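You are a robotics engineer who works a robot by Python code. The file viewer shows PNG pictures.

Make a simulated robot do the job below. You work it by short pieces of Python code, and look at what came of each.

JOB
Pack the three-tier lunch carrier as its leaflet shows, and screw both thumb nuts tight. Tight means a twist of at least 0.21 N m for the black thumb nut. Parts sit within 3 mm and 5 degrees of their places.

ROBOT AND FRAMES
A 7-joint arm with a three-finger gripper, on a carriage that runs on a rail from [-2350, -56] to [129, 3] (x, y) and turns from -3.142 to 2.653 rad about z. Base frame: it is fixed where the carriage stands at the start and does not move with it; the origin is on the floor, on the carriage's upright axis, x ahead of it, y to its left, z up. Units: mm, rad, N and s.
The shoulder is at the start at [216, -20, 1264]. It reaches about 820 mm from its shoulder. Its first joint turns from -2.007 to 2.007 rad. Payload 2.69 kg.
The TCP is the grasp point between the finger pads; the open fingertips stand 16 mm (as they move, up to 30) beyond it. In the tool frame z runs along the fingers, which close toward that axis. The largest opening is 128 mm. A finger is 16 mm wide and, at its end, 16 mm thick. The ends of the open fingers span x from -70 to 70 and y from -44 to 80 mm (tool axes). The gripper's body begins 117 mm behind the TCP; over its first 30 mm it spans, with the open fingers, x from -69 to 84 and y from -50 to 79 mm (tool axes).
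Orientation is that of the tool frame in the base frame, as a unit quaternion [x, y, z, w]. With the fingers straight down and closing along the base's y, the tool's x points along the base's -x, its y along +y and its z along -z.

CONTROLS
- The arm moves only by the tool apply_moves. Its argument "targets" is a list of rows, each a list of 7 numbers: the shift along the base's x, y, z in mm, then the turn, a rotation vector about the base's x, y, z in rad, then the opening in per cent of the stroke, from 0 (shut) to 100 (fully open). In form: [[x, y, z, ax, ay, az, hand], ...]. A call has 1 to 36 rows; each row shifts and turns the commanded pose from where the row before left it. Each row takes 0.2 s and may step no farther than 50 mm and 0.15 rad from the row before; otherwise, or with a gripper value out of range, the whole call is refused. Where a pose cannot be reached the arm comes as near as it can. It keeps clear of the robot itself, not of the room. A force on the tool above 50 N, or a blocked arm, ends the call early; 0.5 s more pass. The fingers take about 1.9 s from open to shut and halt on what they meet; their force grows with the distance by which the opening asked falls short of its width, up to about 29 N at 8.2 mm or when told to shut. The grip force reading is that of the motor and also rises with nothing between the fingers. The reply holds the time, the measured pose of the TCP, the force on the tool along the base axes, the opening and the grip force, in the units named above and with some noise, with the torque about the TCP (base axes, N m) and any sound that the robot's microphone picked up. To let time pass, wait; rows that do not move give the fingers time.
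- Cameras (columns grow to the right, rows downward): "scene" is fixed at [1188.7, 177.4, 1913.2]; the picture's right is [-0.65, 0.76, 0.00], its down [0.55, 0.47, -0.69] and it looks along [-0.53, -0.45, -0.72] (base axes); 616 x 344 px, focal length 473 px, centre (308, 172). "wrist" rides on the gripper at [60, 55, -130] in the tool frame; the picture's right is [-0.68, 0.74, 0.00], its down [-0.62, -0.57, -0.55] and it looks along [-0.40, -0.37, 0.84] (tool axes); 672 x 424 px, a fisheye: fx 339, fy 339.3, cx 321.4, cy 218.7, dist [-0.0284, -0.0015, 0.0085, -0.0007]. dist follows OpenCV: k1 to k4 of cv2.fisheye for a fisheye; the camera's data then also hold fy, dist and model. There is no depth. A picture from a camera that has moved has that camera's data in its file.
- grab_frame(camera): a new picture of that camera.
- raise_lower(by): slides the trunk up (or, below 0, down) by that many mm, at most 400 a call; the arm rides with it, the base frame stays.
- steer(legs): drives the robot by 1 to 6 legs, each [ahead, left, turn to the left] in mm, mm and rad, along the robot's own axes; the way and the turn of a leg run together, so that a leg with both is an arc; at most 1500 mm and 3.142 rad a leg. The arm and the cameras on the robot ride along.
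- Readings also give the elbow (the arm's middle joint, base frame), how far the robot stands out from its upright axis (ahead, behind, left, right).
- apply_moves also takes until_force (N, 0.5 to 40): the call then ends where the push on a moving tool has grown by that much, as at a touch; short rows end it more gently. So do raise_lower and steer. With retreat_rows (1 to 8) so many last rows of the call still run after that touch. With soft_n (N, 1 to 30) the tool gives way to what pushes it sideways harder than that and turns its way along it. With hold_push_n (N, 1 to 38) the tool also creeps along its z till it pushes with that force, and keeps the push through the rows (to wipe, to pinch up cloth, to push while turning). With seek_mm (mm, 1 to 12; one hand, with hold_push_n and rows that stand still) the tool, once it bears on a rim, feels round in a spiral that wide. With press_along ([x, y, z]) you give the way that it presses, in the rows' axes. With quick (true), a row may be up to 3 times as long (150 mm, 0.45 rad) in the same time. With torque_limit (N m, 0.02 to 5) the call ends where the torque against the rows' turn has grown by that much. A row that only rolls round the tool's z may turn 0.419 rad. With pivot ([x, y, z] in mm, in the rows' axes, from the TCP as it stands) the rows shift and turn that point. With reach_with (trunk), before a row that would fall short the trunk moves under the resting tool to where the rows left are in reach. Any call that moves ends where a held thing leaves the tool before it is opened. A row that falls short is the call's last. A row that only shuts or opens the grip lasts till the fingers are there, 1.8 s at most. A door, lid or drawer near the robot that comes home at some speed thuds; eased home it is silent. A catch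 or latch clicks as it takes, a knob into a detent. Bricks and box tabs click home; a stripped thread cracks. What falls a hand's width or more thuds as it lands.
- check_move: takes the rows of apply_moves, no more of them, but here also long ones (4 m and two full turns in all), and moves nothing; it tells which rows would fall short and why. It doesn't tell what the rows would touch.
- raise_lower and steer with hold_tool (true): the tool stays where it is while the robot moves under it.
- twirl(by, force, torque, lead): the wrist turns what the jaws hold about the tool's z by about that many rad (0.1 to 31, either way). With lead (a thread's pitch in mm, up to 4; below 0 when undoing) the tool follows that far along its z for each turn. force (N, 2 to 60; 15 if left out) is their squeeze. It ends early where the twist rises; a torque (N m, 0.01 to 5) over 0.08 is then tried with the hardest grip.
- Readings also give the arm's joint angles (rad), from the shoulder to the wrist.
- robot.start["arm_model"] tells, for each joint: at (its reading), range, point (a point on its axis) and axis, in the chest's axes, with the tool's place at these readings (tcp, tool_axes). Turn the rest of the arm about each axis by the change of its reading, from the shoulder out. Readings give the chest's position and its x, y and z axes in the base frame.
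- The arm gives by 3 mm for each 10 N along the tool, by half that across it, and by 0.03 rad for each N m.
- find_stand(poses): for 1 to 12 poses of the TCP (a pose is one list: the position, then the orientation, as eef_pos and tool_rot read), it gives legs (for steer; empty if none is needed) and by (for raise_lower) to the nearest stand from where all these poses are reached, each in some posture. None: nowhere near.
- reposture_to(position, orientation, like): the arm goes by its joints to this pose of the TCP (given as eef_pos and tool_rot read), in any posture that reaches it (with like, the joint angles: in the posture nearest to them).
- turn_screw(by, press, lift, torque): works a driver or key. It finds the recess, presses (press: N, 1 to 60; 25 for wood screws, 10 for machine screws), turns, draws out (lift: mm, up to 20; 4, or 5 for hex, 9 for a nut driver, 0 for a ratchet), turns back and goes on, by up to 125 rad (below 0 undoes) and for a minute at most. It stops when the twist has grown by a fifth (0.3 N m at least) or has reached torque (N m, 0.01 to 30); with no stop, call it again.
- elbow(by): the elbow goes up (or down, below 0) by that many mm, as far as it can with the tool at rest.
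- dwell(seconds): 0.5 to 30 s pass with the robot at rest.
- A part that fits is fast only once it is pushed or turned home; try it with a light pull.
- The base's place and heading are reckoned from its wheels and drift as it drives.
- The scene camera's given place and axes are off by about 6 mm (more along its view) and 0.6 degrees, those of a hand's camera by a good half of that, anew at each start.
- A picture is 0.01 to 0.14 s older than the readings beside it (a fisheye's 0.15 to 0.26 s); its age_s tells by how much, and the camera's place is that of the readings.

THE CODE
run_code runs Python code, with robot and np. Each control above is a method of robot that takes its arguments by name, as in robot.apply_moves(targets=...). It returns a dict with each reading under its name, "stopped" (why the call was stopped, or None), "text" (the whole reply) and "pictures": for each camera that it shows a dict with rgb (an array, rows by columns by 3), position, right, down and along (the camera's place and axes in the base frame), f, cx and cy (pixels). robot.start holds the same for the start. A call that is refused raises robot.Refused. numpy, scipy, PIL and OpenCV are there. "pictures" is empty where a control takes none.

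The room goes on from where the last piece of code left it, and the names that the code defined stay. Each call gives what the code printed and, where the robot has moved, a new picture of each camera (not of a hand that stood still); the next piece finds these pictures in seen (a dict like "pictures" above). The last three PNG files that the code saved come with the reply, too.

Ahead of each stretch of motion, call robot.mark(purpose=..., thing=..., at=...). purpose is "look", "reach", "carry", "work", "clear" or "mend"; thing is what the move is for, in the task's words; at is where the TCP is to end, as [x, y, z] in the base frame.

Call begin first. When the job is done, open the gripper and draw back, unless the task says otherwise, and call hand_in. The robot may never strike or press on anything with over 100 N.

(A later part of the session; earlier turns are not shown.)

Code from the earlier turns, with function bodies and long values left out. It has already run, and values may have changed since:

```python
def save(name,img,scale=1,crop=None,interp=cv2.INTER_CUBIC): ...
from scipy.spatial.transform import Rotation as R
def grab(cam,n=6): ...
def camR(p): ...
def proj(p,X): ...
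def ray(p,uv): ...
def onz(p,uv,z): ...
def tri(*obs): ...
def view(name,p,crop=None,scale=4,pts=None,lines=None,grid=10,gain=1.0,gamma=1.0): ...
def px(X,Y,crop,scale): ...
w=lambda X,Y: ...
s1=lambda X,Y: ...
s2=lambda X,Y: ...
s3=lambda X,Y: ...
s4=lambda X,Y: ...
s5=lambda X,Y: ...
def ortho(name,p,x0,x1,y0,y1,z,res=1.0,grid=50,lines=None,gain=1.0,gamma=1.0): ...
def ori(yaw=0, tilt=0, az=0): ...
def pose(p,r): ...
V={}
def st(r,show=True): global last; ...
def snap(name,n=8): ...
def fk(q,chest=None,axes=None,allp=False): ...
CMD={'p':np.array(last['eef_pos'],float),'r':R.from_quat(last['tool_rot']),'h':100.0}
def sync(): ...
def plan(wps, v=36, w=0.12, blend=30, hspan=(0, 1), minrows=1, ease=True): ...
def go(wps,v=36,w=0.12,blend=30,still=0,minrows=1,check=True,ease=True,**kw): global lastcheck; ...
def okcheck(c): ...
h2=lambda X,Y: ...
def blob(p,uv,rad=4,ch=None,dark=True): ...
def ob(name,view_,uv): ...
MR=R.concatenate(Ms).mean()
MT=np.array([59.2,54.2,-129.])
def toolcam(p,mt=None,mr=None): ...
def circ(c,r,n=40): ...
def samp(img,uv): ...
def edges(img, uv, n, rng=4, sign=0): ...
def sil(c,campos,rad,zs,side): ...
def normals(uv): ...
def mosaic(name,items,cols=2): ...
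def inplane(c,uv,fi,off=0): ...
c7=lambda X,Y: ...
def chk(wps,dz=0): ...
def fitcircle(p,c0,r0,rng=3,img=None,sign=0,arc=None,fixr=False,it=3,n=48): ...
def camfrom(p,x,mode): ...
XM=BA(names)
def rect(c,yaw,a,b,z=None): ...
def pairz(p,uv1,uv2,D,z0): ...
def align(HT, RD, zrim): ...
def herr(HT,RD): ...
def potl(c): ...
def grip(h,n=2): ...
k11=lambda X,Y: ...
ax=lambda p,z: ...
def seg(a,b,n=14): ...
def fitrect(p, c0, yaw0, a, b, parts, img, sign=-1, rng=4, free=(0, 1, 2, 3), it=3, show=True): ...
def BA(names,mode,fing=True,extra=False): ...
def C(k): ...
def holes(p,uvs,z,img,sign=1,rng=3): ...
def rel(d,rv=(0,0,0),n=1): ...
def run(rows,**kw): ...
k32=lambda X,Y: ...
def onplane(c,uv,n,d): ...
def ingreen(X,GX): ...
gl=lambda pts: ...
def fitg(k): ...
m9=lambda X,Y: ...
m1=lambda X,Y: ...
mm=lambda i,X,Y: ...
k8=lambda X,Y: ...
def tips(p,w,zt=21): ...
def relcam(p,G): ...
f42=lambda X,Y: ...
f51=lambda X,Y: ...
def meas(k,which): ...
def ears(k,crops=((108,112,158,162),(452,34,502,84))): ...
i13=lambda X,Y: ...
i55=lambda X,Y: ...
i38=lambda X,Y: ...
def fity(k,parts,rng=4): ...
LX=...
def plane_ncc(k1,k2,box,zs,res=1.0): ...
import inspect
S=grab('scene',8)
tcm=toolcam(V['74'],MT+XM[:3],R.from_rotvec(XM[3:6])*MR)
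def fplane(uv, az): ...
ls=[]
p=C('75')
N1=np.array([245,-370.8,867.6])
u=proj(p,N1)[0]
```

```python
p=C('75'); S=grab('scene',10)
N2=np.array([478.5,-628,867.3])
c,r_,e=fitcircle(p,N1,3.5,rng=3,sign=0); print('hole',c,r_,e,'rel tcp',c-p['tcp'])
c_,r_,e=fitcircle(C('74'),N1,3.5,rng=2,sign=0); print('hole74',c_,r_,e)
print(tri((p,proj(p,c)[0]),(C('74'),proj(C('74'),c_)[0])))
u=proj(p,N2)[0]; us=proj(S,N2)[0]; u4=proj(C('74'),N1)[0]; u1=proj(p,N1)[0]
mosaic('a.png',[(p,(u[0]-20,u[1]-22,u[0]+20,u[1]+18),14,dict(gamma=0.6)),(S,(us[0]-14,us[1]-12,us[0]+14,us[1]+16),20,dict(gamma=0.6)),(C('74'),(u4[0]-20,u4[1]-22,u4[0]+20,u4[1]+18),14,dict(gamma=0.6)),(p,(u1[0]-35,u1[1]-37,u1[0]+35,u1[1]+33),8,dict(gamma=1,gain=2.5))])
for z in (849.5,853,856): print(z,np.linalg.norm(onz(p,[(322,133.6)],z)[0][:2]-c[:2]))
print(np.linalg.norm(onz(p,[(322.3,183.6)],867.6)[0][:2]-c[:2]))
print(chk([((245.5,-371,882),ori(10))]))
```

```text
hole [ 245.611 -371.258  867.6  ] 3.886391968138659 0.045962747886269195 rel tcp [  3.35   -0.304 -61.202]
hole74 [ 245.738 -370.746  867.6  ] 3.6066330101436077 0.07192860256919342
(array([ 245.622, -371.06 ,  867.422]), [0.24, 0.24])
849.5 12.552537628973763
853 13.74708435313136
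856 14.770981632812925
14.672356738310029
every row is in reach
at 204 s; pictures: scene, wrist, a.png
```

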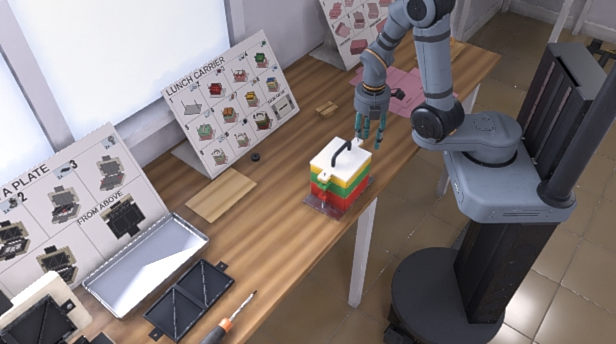

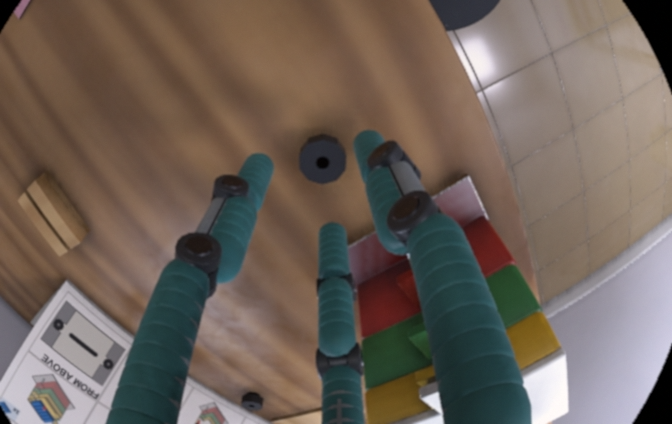

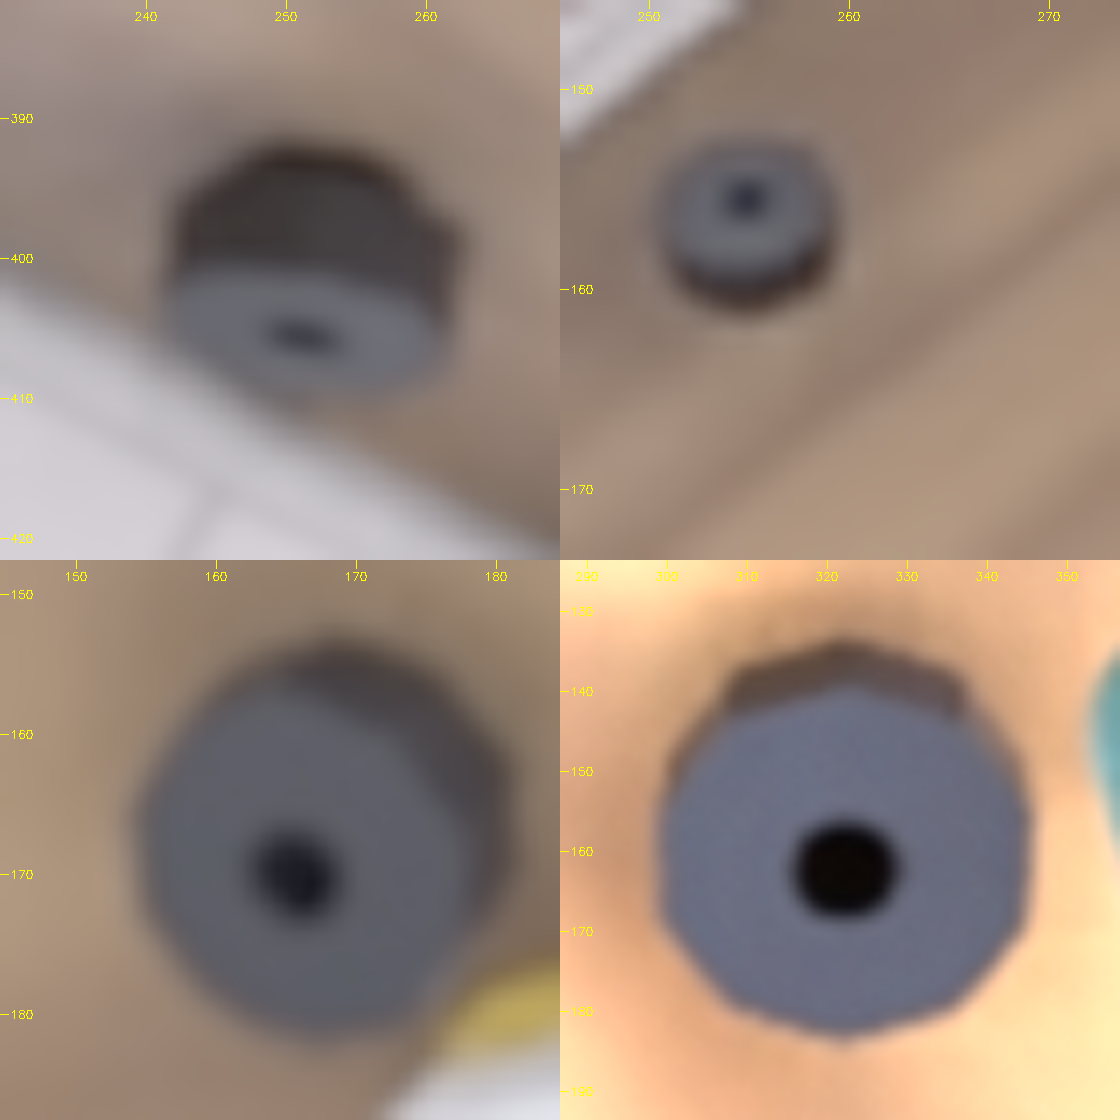

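```python
tgt=CMD['p']+np.array([2.8,-0.3,-46.0])
r=go([(tgt+[0,0,12],ori(16),33),(tgt,ori(16),31)],v=12,w=0.05,blend=5)
r=grip(0,2)
snap('76'); p=C('76'); print(p['tcp'],p['eef'])
tcm=toolcam(V['76'],MT+XM[:3],R.from_rotvec(XM[3:6])*MR)
u=proj(tcm,[0,0,15])[0]; view('b.png',tcm,(u[0]-70,u[1]-65,u[0]+70,u[1]+55),8,lines=[circ(np.array([0,0,15.]),15),circ(np.array([0,0,15.]),3.9)],gamma=0.7)
```

```text
stopped: None | pos [247.2, -372.5, 884.0] rot [-0.141, 0.99, 0.003, -0.001] F [-0.4, 0.5, -0.5] M [0.06, -0.02, 0.02] w 39.2 ff 0.0 q [-0.171, 1.047, 0.41, 2.503, -0.086, 0.267, -2.072] {}
stopped: None | pos [247.1, -372.5, 883.9] rot [-0.141, 0.99, 0.003, -0.001] F [-0.3, -0.2, 0.5] M [-0.03, 0.01, 0.02] w 28.8 ff 29.2 q [-0.169, 1.047, 0.412, 2.503, -0.086, 0.267, -2.07] {}
[ 246.36  -372.604  884.439] [ 247.1 -372.5  883.9]
at 207 s; pictures: scene, wrist, b.png
```

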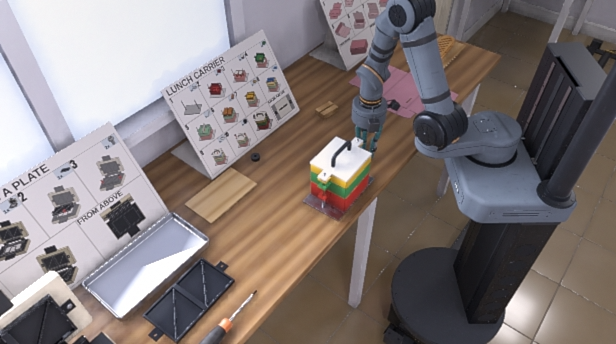

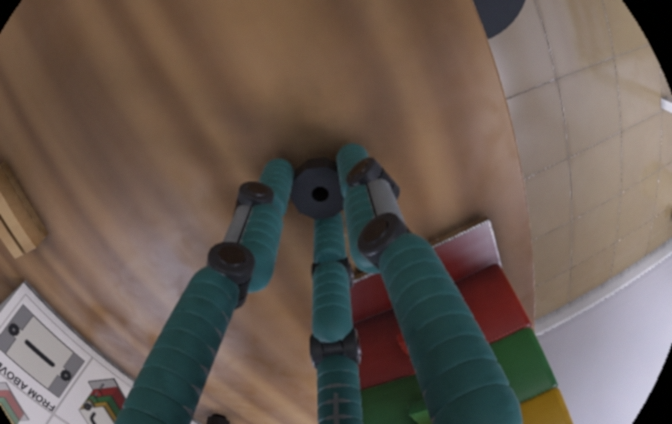

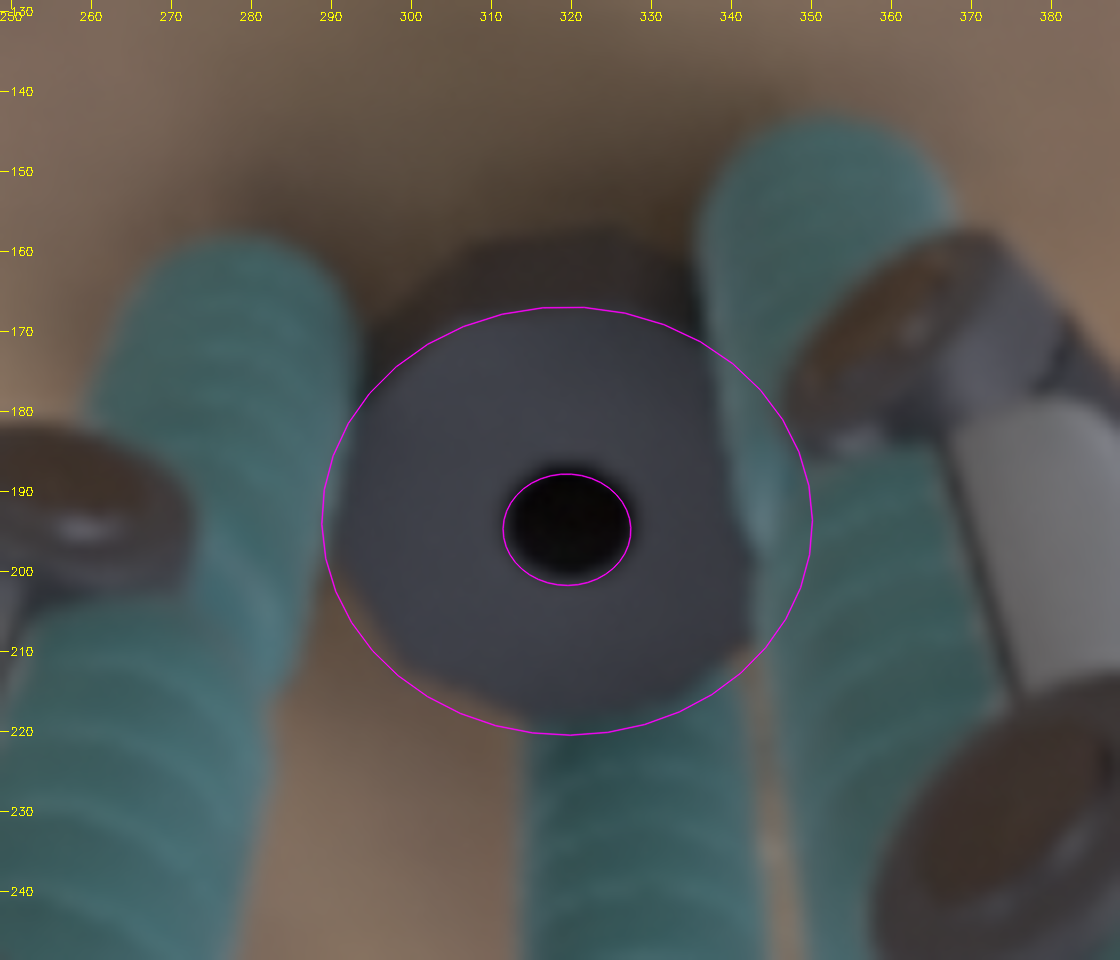

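```python
robot.mark(purpose='carry',thing='first black thumb nut',at=[332.5,-351,1032])
r=go([((249,-371.5,1072),ori(44)),((332.5,-351,1076),ori(64))],v=36,w=0.12,blend=45,still=2)
snap('77'); p=C('77'); print(p['tcp'],p['eef'],r['mean force'])
R1=np.array([332.5,-351.0,997.5]); R2=np.array([496.1,-339.6,997.5])
view('a.png',p,None,2,lines=[circ(R1,4),circ(R2,4)],grid=50)
u=proj(p,R1)[0]; ax_=np.array([p['tcp']+p['rot'].apply([0,0,z]) for z in np.linspace(15,95,9)])
view('b.png',p,(u[0]-50,u[1]-40,u[0]+50,u[1]+60),10,lines=[circ(R1,4),ax_],gamma=0.9)
```

```text
stopped: None | pos [332.7, -353.3, 1077.5] rot [-0.529, 0.848, -0.001, 0.002] F [0.2, 0.3, 0.3] M [0.0, -0.01, 0.0] w 28.5 ff 28.9 q [-0.305, 0.871, -0.112, 2.117, -0.374, 1.34, -2.922] {}
[ 332.622 -353.323 1077.344] [ 332.7 -353.3 1077.5] [0.36, 0.0, -0.36]
at 209 s; pictures: scene, wrist, a.png, b.png
```

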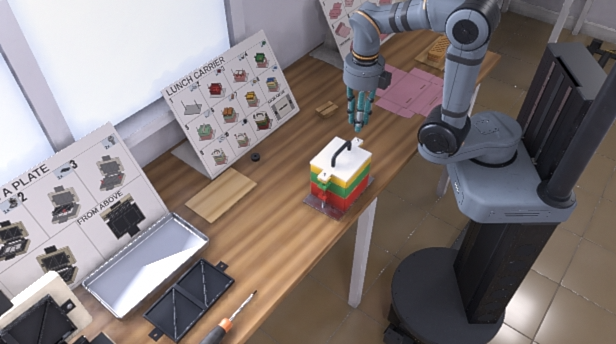

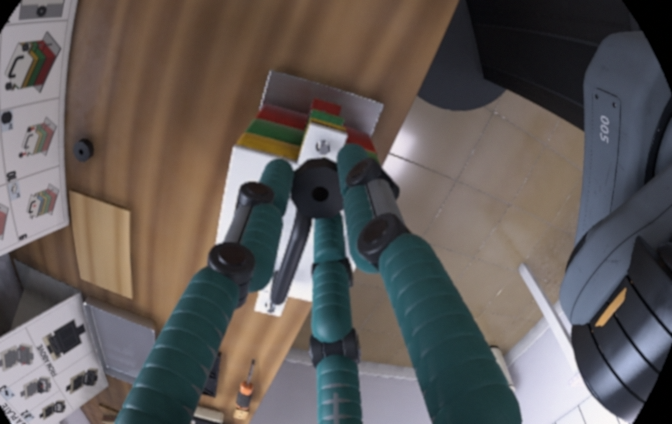

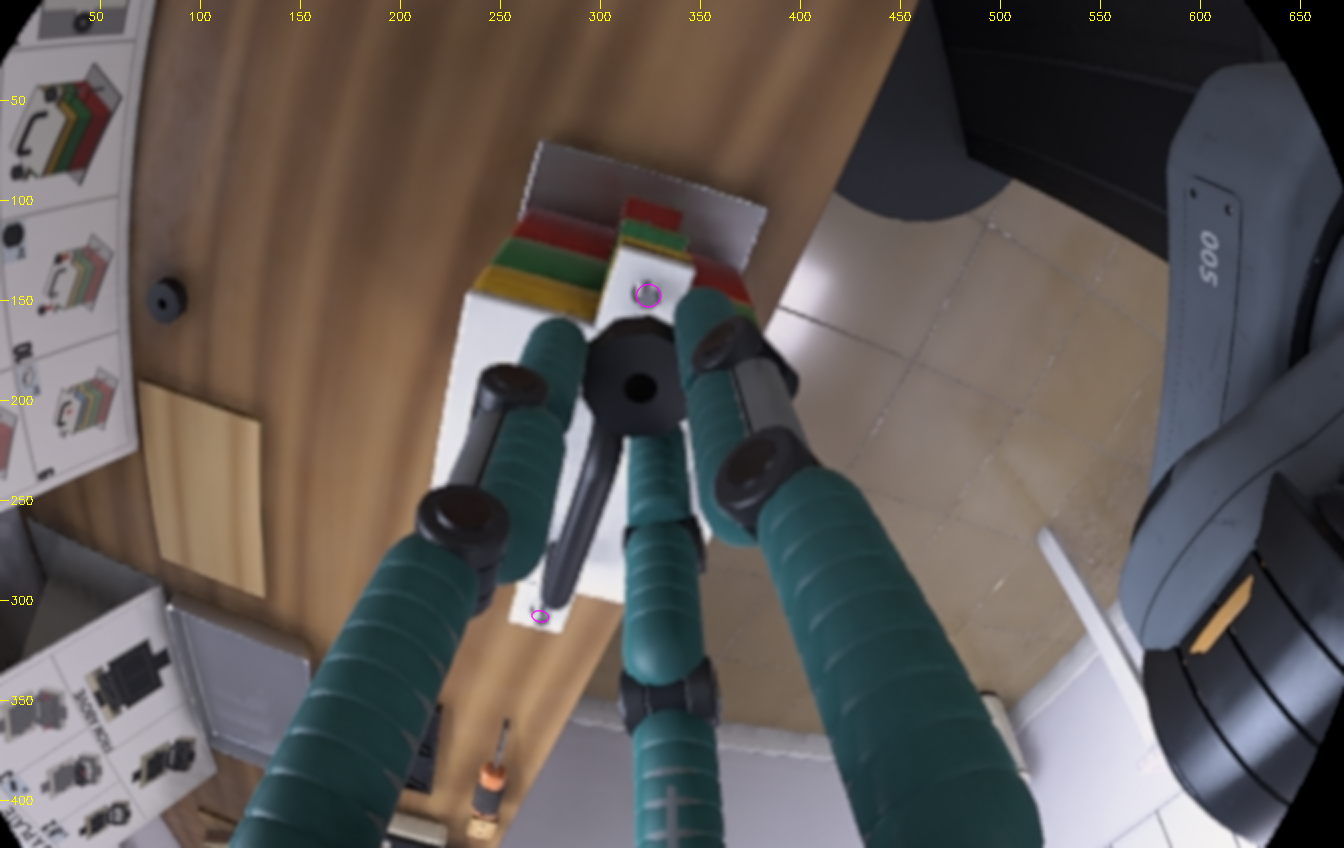

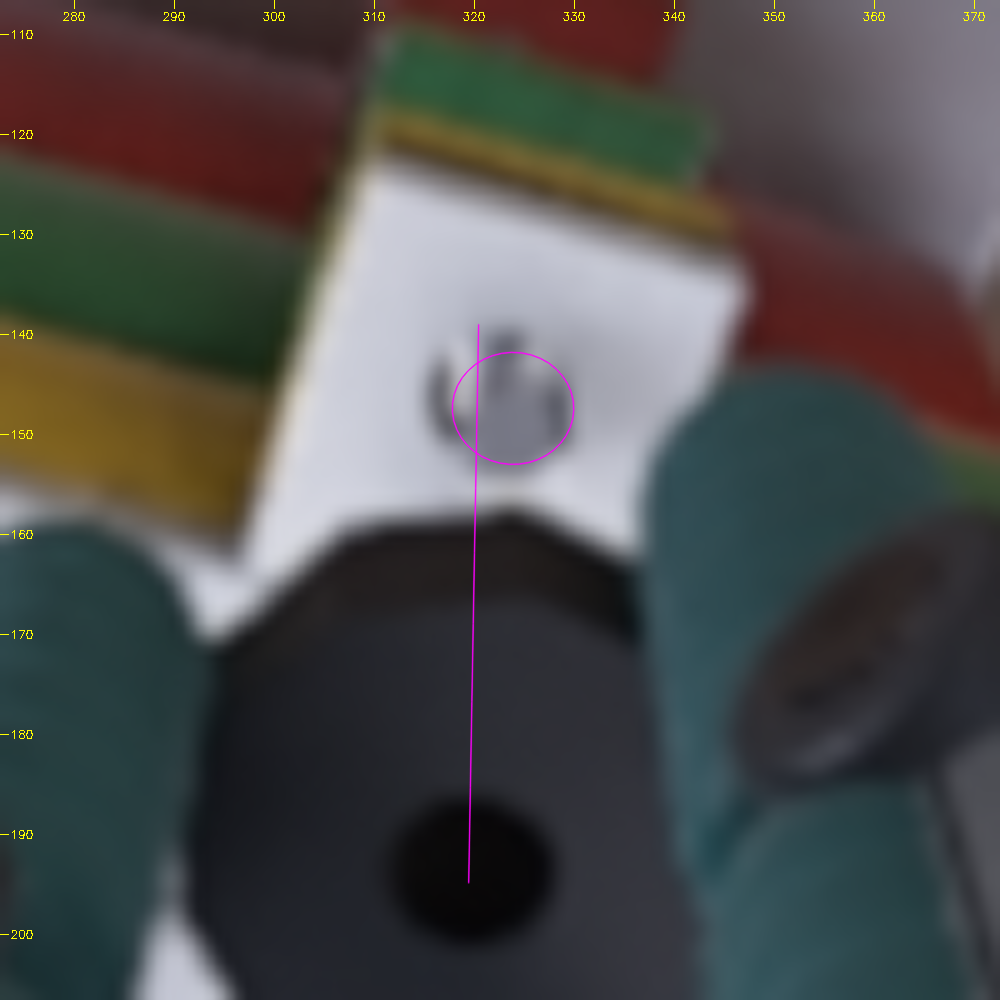

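```python
p=C('77'); p4=C('74')
u=proj(p,R1)[0]; u4=proj(p4,R1)[0]; u5=proj(p4,R2)[0]; u6=proj(p,R2)[0]
mosaic('a.png',[(p,(u[0]-15,u[1]-15,u[0]+15,u[1]+15),18,dict(grid=5)),(p4,(u4[0]-15,u4[1]-15,u4[0]+15,u4[1]+15),18,dict(grid=5)),(p,(u6[0]-15,u6[1]-15,u6[0]+15,u6[1]+15),18,dict(grid=5)),(p4,(u5[0]-15,u5[1]-15,u5[0]+15,u5[1]+15),18,dict(grid=5))])
print(u,u4,u6,u5)
for z in (996,997.5,999,1001): print(z,onz(p,[(323.2,149.3)],z)[0]-p['tcp'])
view('b.png',p4,(160,90,260,240),7,grid=10)
view('c.png',p,(225,105,360,180),9,grid=10)
```

```text
[323.804 147.376] [190.745 208.614] [269.662 307.708] [462.441 156.21 ]
996 [  1.862   2.689 -81.344]
997.5 [  1.304   2.467 -79.844]
999 [  0.746   2.244 -78.344]
1001 [  0.003   1.947 -76.344]
at 209 s; pictures: a.png, b.png, c.png
```

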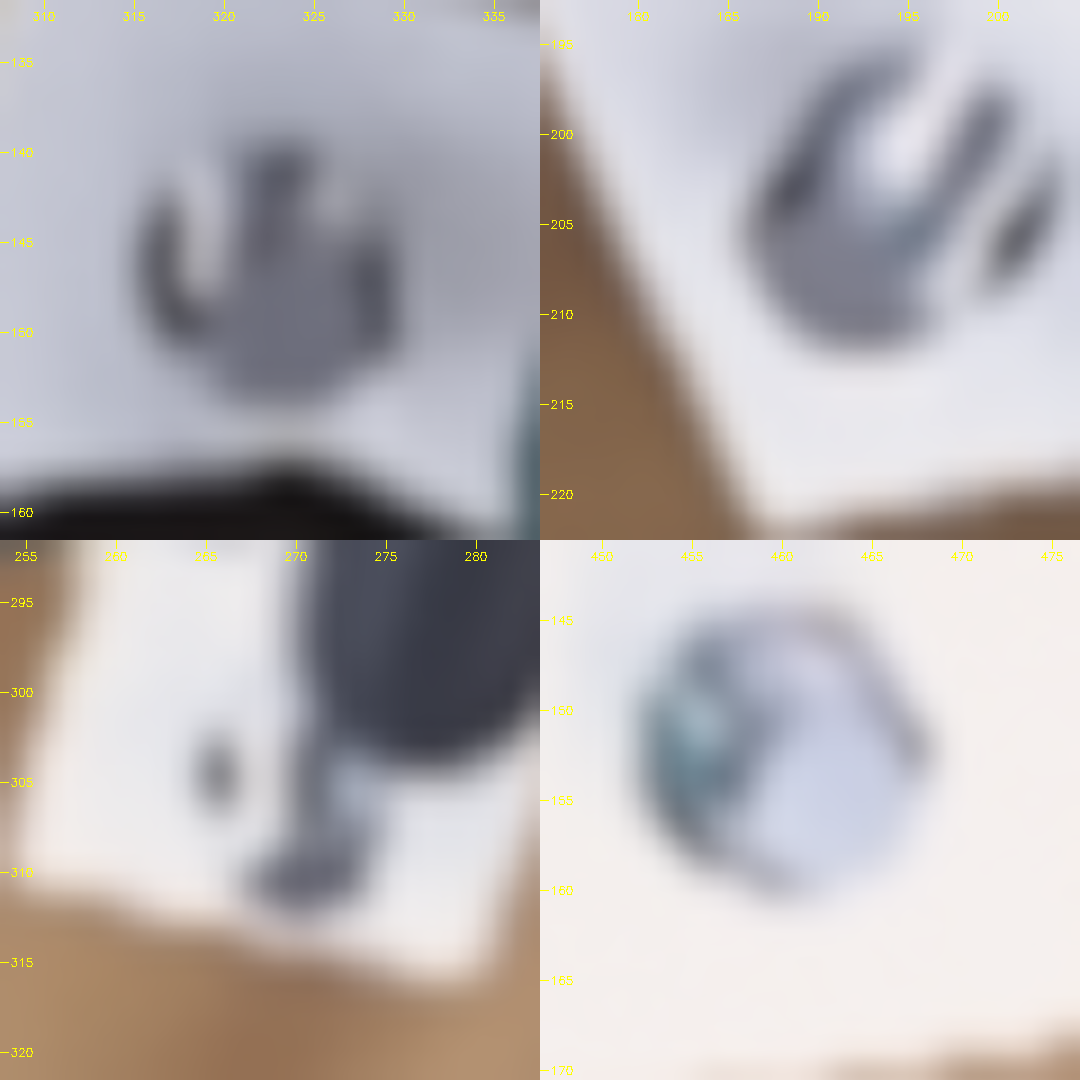

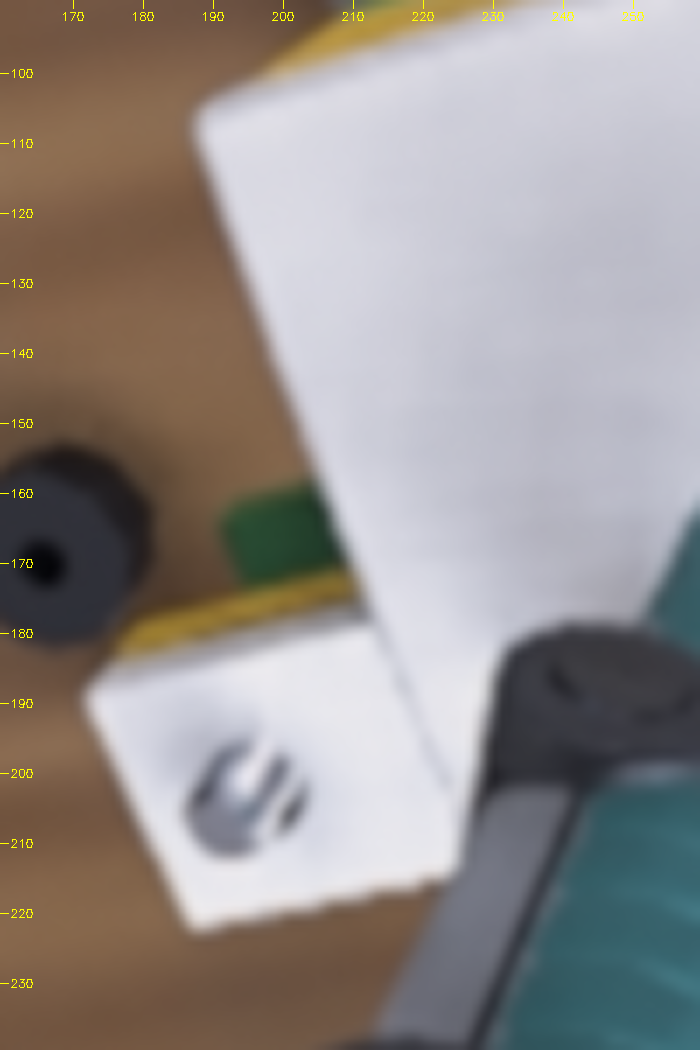

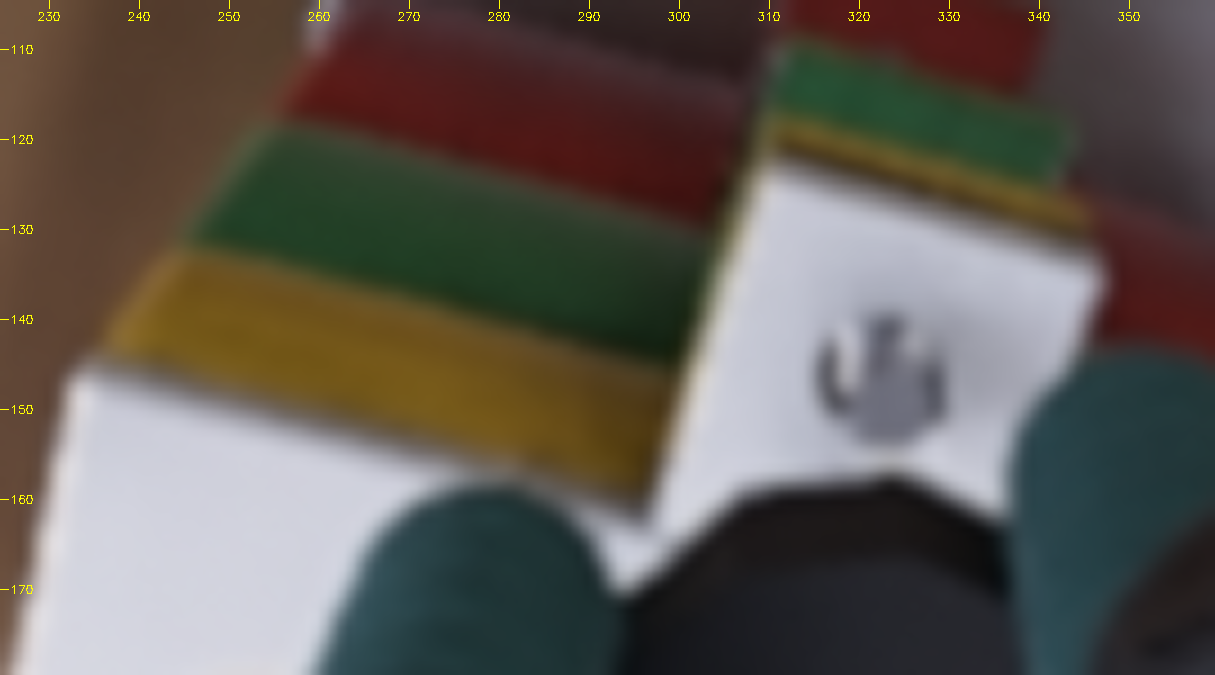

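```python
print(tri((p,(323.3,149.6)),(p4,(192.3,207.3))), tri((p,(270.3,310.4)),(p4,(462.3,154.9))))
print(pairz(p4,(192.3,207.3),(462.3,154.9),164,997.5)); print(pairz(p,(323.3,149.6),(270.3,310.4),164,997.5))
# lid corners seen in both
for a_,b_ in [((309.8,122.8),(186.8,222.8)),((347.7,133.7),(171.3,189.3)),((280,316.3),(479.3,167.7))]:
    print(tri((p,a_),(p4,b_)))
print(p['tcp'],p['rot'].apply([0,0,1]),CMD['p'],CMD['r'].apply([0,0,1]))
tcm=toolcam(V['77'],MT+XM[:3],R.from_rotvec(XM[3:6])*MR)
print(fitcircle(tcm,np.array([0,0,16.7]),3.9))
```

```text
(array([ 333.978, -350.511,  997.422]), [0.24, 0.24]) (array([ 495.449, -338.162, 1000.302]), [0.78, 0.78])
[[ 333.02  -351.087  995.945]
 [ 496.61  -339.497  995.945]]
[[ 333.154 -351.095 1000.041]
 [ 496.671 -338.518 1000.041]]
(array([ 321.836, -364.958,  990.681]), [0.26, 0.26])
(array([ 319.835, -338.917,  990.406]), [0.09, 0.09])
(array([ 494.012, -333.888, 1013.473]), [6.79, 6.79])
[ 332.622 -353.323 1077.344] [ 0.004 -0.001 -1.   ] [ 332.5 -351.  1076. ] [ 0.  0. -1.]
(array([-0.394, -0.135, 16.7  ]), np.float64(4.092062561718351), np.float64(0.03551776112341898))
at 209 s; pictures: none, as the robot has not moved
```

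```python
r=go([(CMD['p']+[0.7,2.2,-40.5],ori(60))],v=16,w=0.1,still=2)
snap('78'); p=C('78'); print(p['tcp'],p['eef'],r['mean force'])
EC=np.array([[321.8,-365,990.6],[319.8,-338.9,990.4]])
print(proj(C('77'),EC),proj(p,EC))
u=proj(p,R1)[0]
view('b.png',p,(u[0]-110,u[1]-50,u[0]+50,u[1]+60),8,pts=proj(p,onz(C('77'),[(309.8,122.8),(347.7,133.7),(233,145.3)],990.5)),gamma=0.9)
```

```text
stopped: None | pos [334.1, -351.1, 1033.6] rot [-0.499, 0.866, 0.001, 0.0] F [-0.2, 0.1, 0.9] M [-0.01, 0.01, 0.01] w 28.6 ff 28.6 q [-0.337, 0.902, -0.045, 2.244, -0.304, 1.107, -2.772] {}
[ 333.734 -351.017 1034.079] [ 334.1 -351.1 1033.6] [-0.21, 0.01, -0.56]
[[310.141 122.587]
 [347.614 133.688]] [[301.675 144.258]
 [348.218 154.384]]
at 210 s; pictures: scene, wrist, b.png
```

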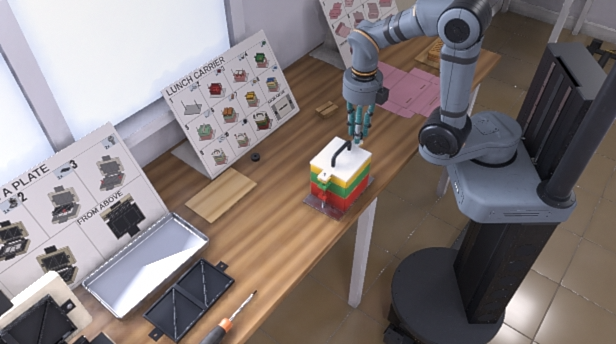

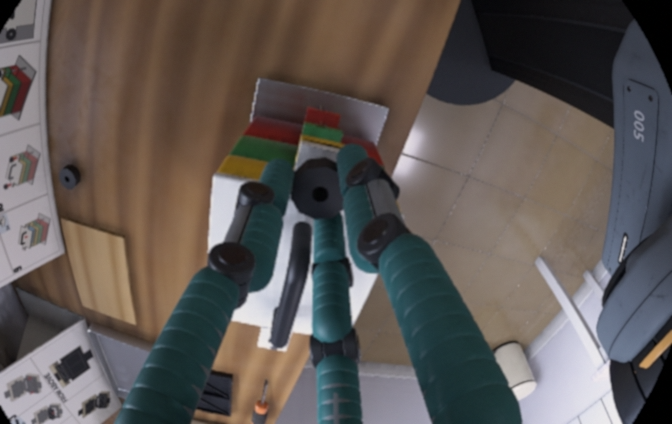

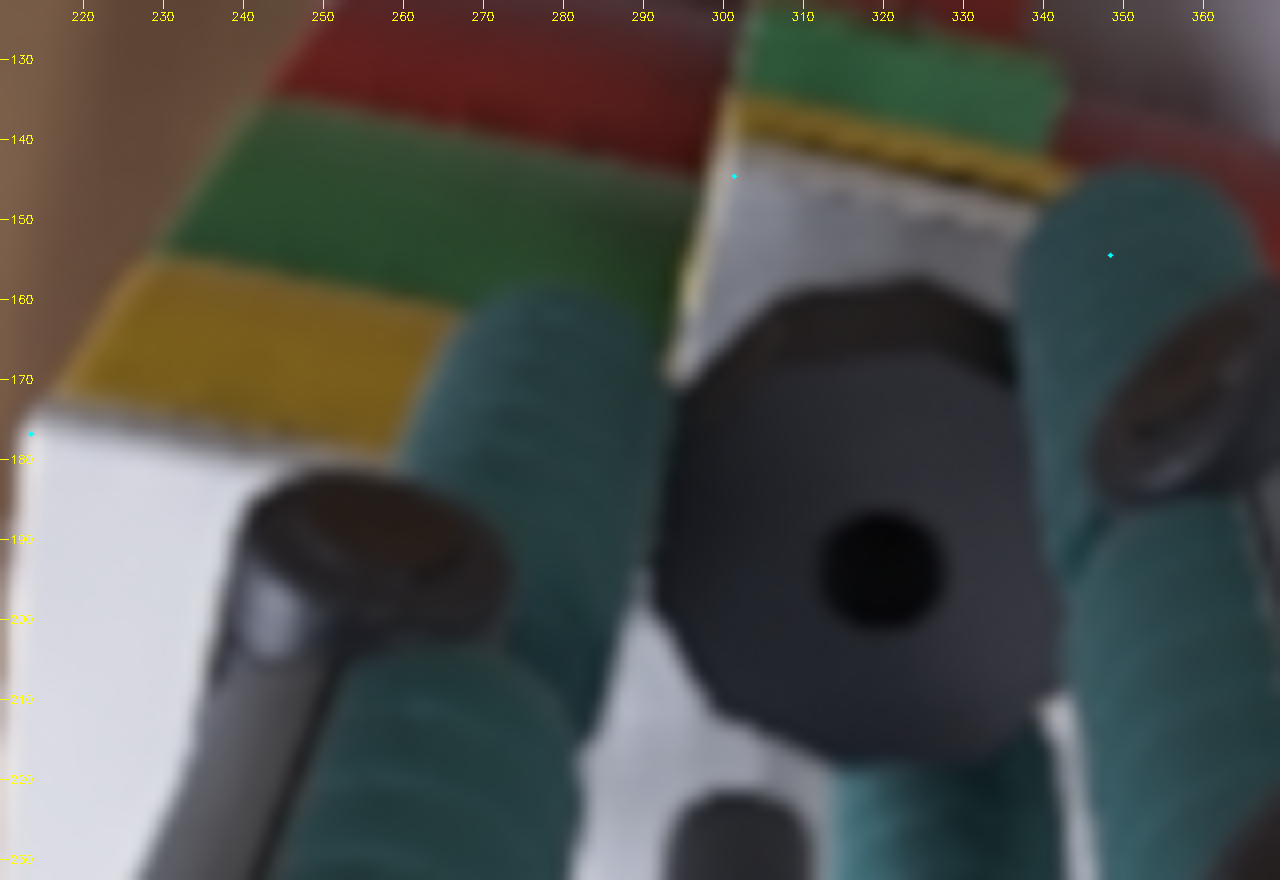

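```python
print('handle foot',onz(p,[(303,221.5)],990.5)[0]-[333.8,-350.9,0])
r=run(rel([0,0,-6],n=8),until_force=3)
print(r['text'])
```

```text
handle foot [ 36.194   0.639 990.5  ]
stopped: stopped in row 7: the force on the tool changed by as much as was asked; the commanded pose now lies on the row's line, as far along as the tool got | pos [331.7, -349.1, 1031.5] rot [-0.5, 0.866, 0.002, -0.001] F [0.0, 1.1, 0.4] M [0.0, -0.01, 0.02] w 28.6 ff 28.8 q [-0.335, 0.904, -0.045, 2.257, -0.3, 1.093, -2.77] {}
time_s: 212.3
eef_pos: [331.7, -349.1, 1031.5]
tool_rot: [-0.5, 0.866, 0.002, -0.001]
contact_force: [0.0, 1.1, 0.4]
moment: [0.0, -0.01, 0.02]
gripper_width: 28.6
finger_force: 28.8
joint angles: [-0.335, 0.904, -0.045, 2.257, -0.3, 1.093, -2.77]
elbow: [306.8, -144.6, 1422.9]
joints allow a turn about the tool's z of: [5.934, -0.349]
trunk travel left (down, up): [-751.0, 239.0]
robot x, y, heading: [126.7, 5.0, -0.86]
stands out: [465.0, 1795.0, 242.0, 2158.0]
chest position: [127.1, 3.1, 1134.0]
chest axes: [[0.6509, -0.7591, 0.0], [0.7591, 0.6509, 0.0], [0.0, 0.0, 1.0]]
stopped in row 7: the force on the tool changed by as much as was asked; the commanded pose now lies on the row's line, as far along as the tool got
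at 212 s; pictures: scene, wrist
```

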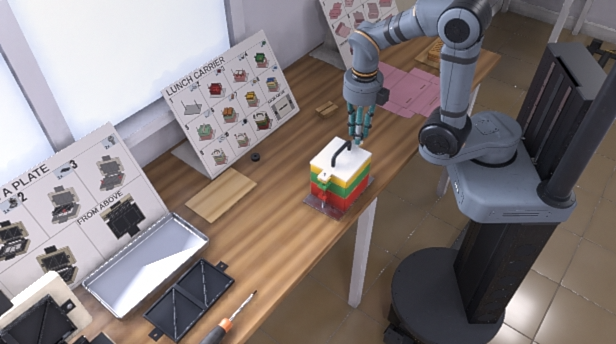

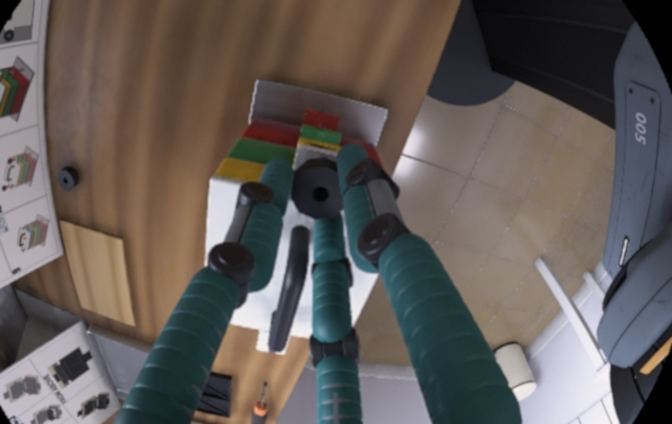

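```python
snap('79'); p9_=C('79'); p8_=C('78'); print(p9_['tcp'],p9_['eef'])
view('b.png',p9_,(u[0]-120,u[1]-50,u[0]+50,u[1]+60),8,pts=proj(p9_,onz(C('77'),[(309.8,122.8),(347.7,133.7),(233,145.3)],990.5)),gamma=0.9)
```

```text
[ 332.516 -349.853 1031.502] [ 331.7 -349.1 1031.5]
at 212 s; pictures: b.png
```

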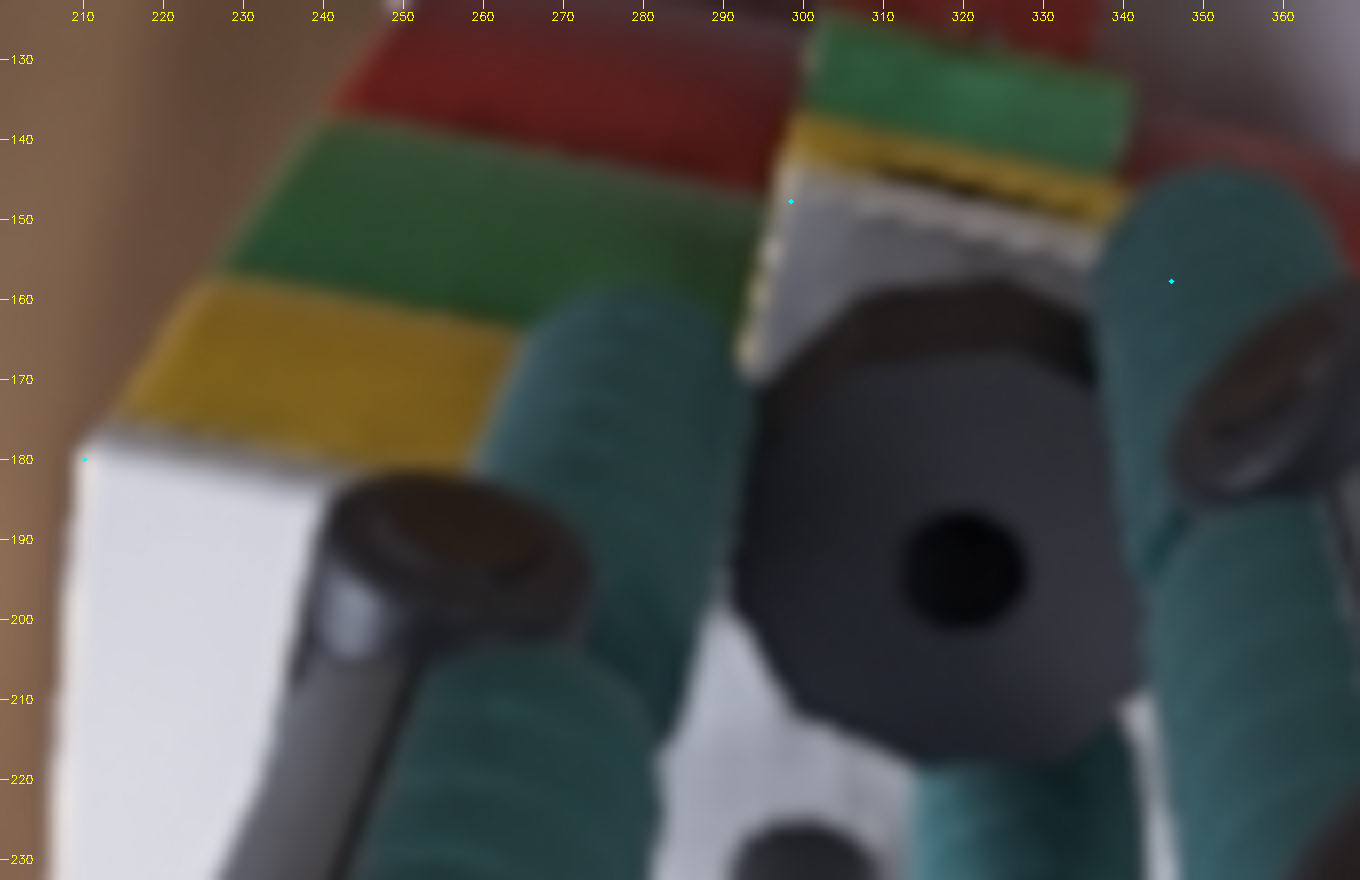

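```python
print(LX)
def lidfit(k,parts,free=(0,1,2,3),ab=(125,100),show=True):
    p=C(k); img=p['rgb'].min(2)
    return fitrect(p,[415,-345,990.5],3.9,ab[0],ab[1],parts,img,sign=-1,rng=5,free=free,show=show)
mosaic('a.png',[(C(k),(180,90,420,370),2.6,dict(grid=40,lines=[rect([415,-345,990.5],LX[4],LX[5],3.9)] if False else None)) for k in ('77','79')])
for k,uvs in (('77',[(233,145.3),(297,164)]),('79',[(209.5,180),(207,230)]),('74',[(187.5,108),(421,54),(212,179)])):
    print(k,R.from_euler('z',-3.9,degrees=True).apply(onz(C(k),uvs,990.5)-[415,-345,990.5]))
```

```text
[ 415.189 -345.4    986.821    3.819  131.5    121.6  ]
77 [[-63.424 -60.408   0.   ]
 [-62.508 -13.471   0.   ]]
79 [[-63.305 -60.768   0.   ]
 [-26.705 -60.127   0.   ]]
74 [[-63.495  58.095   0.   ]
 [ 64.912  58.96    0.   ]
 [-64.602  12.445   0.   ]]
at 212 s; pictures: a.png
```

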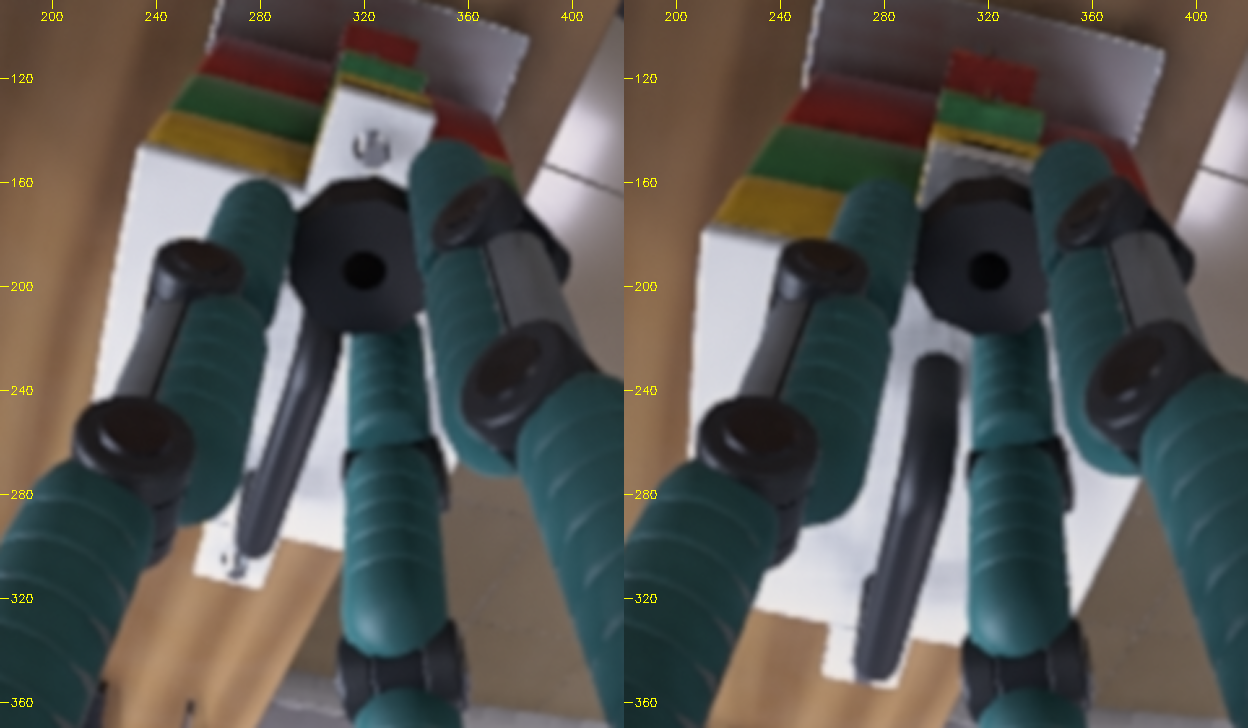

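```python
r=run(rel([1.0,-1.4,0],n=1)+rel([0,0,0],n=6),hold_push_n=4)
print(r['text'][-400:], r.get('mean force'))
snap('80'); p=C('80'); print(p['tcp'],p['eef'],p['tcp']+p['rot'].apply([-0.39,-0.13,34.5]))
view('b.png',p,(u[0]-120,u[1]-50,u[0]+50,u[1]+60),8,pts=proj(p,onz(C('77'),[(309.8,122.8),(347.7,133.7),(233,145.3)],990.5)),gamma=0.9)
```

```text
stopped: None | pos [333.5, -349.9, 1029.1] rot [-0.5, 0.866, 0.002, -0.001] F [-2.8, 0.9, 3.6] M [0.03, 0.01, 0.03] w 28.6 ff 28.9 q [-0.337, 0.902, -0.033, 2.257, -0.297, 1.079, -2.759] {}
 [-0.337, 0.902, -0.033, 2.257, -0.297, 1.079, -2.759]
elbow: [305.2, -148.1, 1421.2]
joints allow a turn about the tool's z of: [5.76, -0.349]
trunk travel left (down, up): [-751.0, 239.0]
robot x, y, heading: [126.7, 5.0, -0.86]
stands out: [467.0, 1795.0, 242.0, 2158.0]
chest position: [126.9, 2.8, 1134.5]
chest axes: [[0.6509, -0.7592, 0.0005], [0.7592, 0.6509, 0.0003], [-0.0006, 0.0002, 1.0]] [-1.85, 0.04, 2.66]
[ 333.166 -350.259 1029.422] [ 333.5 -349.9 1029.1] [ 333.322 -349.923  994.921]
at 214 s; pictures: scene, wrist, b.png
```

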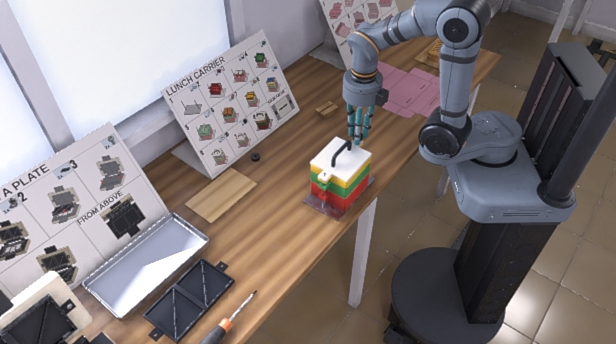

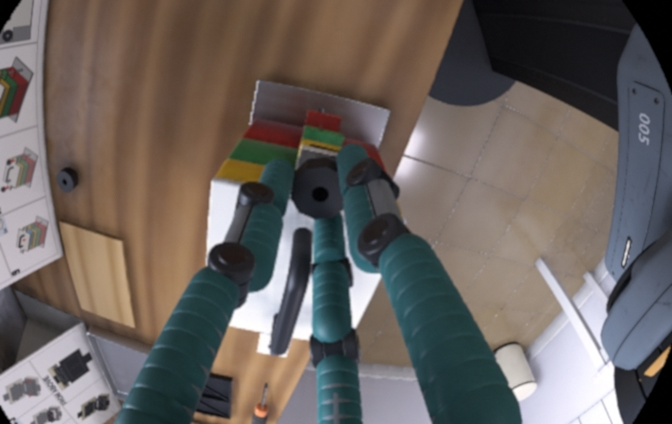

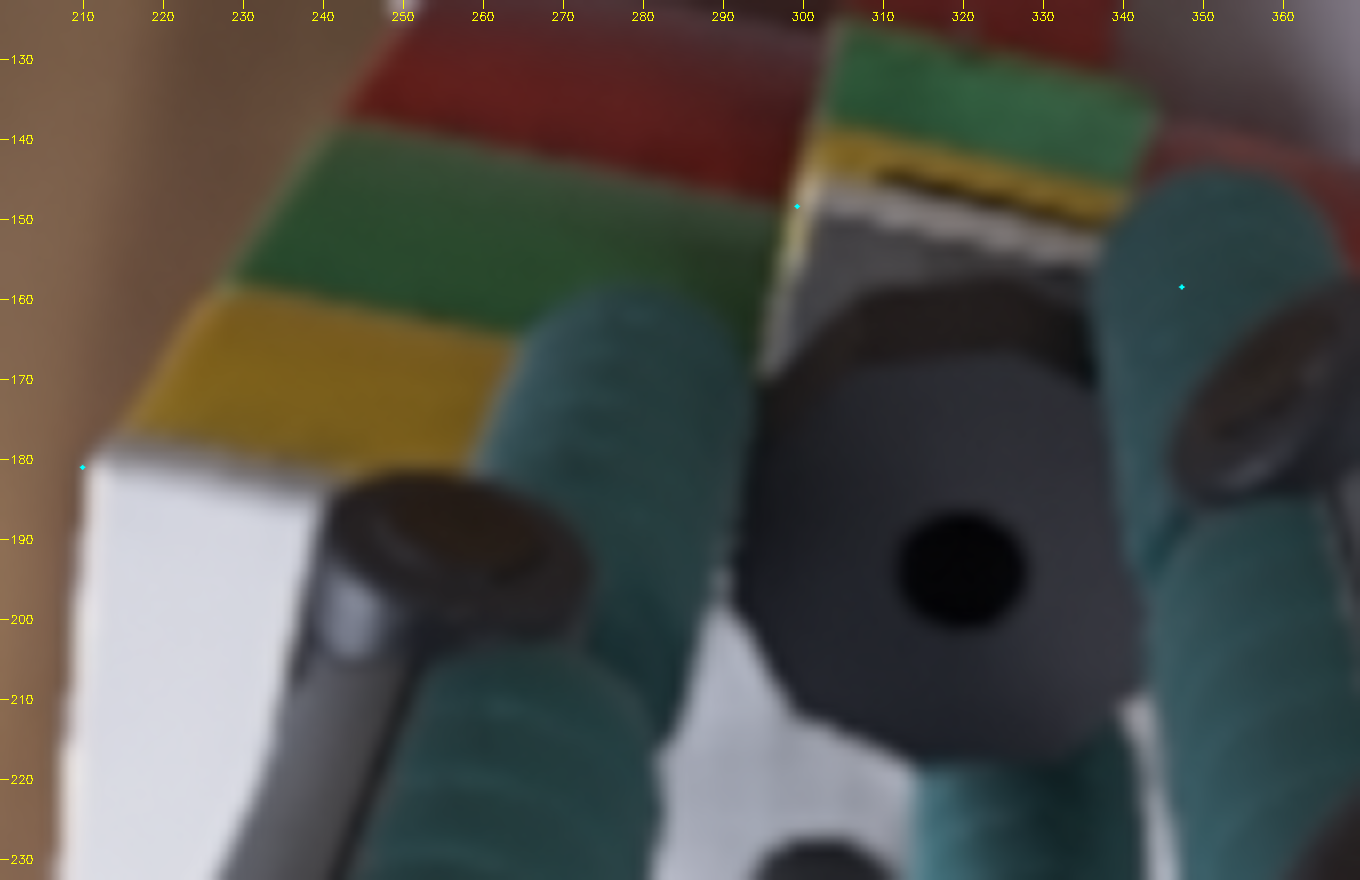

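```python
robot.mark(purpose='work',thing='first black thumb nut',at=[333.5,-351,1024])
r=run(rel([0,0,0],[0,0,-0.2],n=1)+rel([0,0,0],[0,0,-5.2],n=14)+rel([0,0,0],[0,0,-0.2],n=1)+rel([0,0,0],n=2),hold_push_n=4,torque_limit=0.2)
print(r['text'][-500:], r.get('mean force'))
snap('81'); p=C('81'); print(p['tcp'],p['eef'],p['tcp']+p['rot'].apply([-0.39,-0.13,34.5]))
view('b.png',p,(u[0]-120,u[1]-80,u[0]+120,u[1]+70),6,pts=proj(p,onz(C('77'),[(309.8,122.8),(347.7,133.7),(233,145.3)],990.5)),gamma=0.9)
```

```text
stopped: None | pos [332.9, -350.1, 1027.1] rot [0.761, -0.649, -0.002, 0.001] F [-2.5, 2.2, 2.7] M [0.01, 0.0, 0.03] w 28.6 ff 29.2 q [-0.719, 1.381, 0.141, 2.046, -0.311, 1.121, 2.73] {}
ce: [-1.31, 2.03, 4.9]
moment: [0.01, 0.0, 0.03]
gripper_width: 28.6
finger_force: 29.2
joint angles: [-0.719, 1.381, 0.141, 2.046, -0.311, 1.121, 2.73]
elbow: [324.4, -140.0, 1412.0]
joints allow a turn about the tool's z of: [0.175, -5.934]
trunk travel left (down, up): [-751.0, 239.0]
robot x, y, heading: [126.7, 5.0, -0.86]
stands out: [471.0, 1795.0, 242.0, 2158.0]
chest position: [127.2, 3.0, 1134.5]
chest axes: [[0.6509, -0.7591, 0.0005], [0.7591, 0.6509, -0.0001], [-0.0003, 0.0004, 1.0]] [-1.31, 2.03, 4.9]
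[ 332.77  -350.95  1027.472] [ 332.9 -350.1 1027.1] [ 332.696 -350.522  992.973]
at 218 s; pictures: scene, wrist, b.png
```

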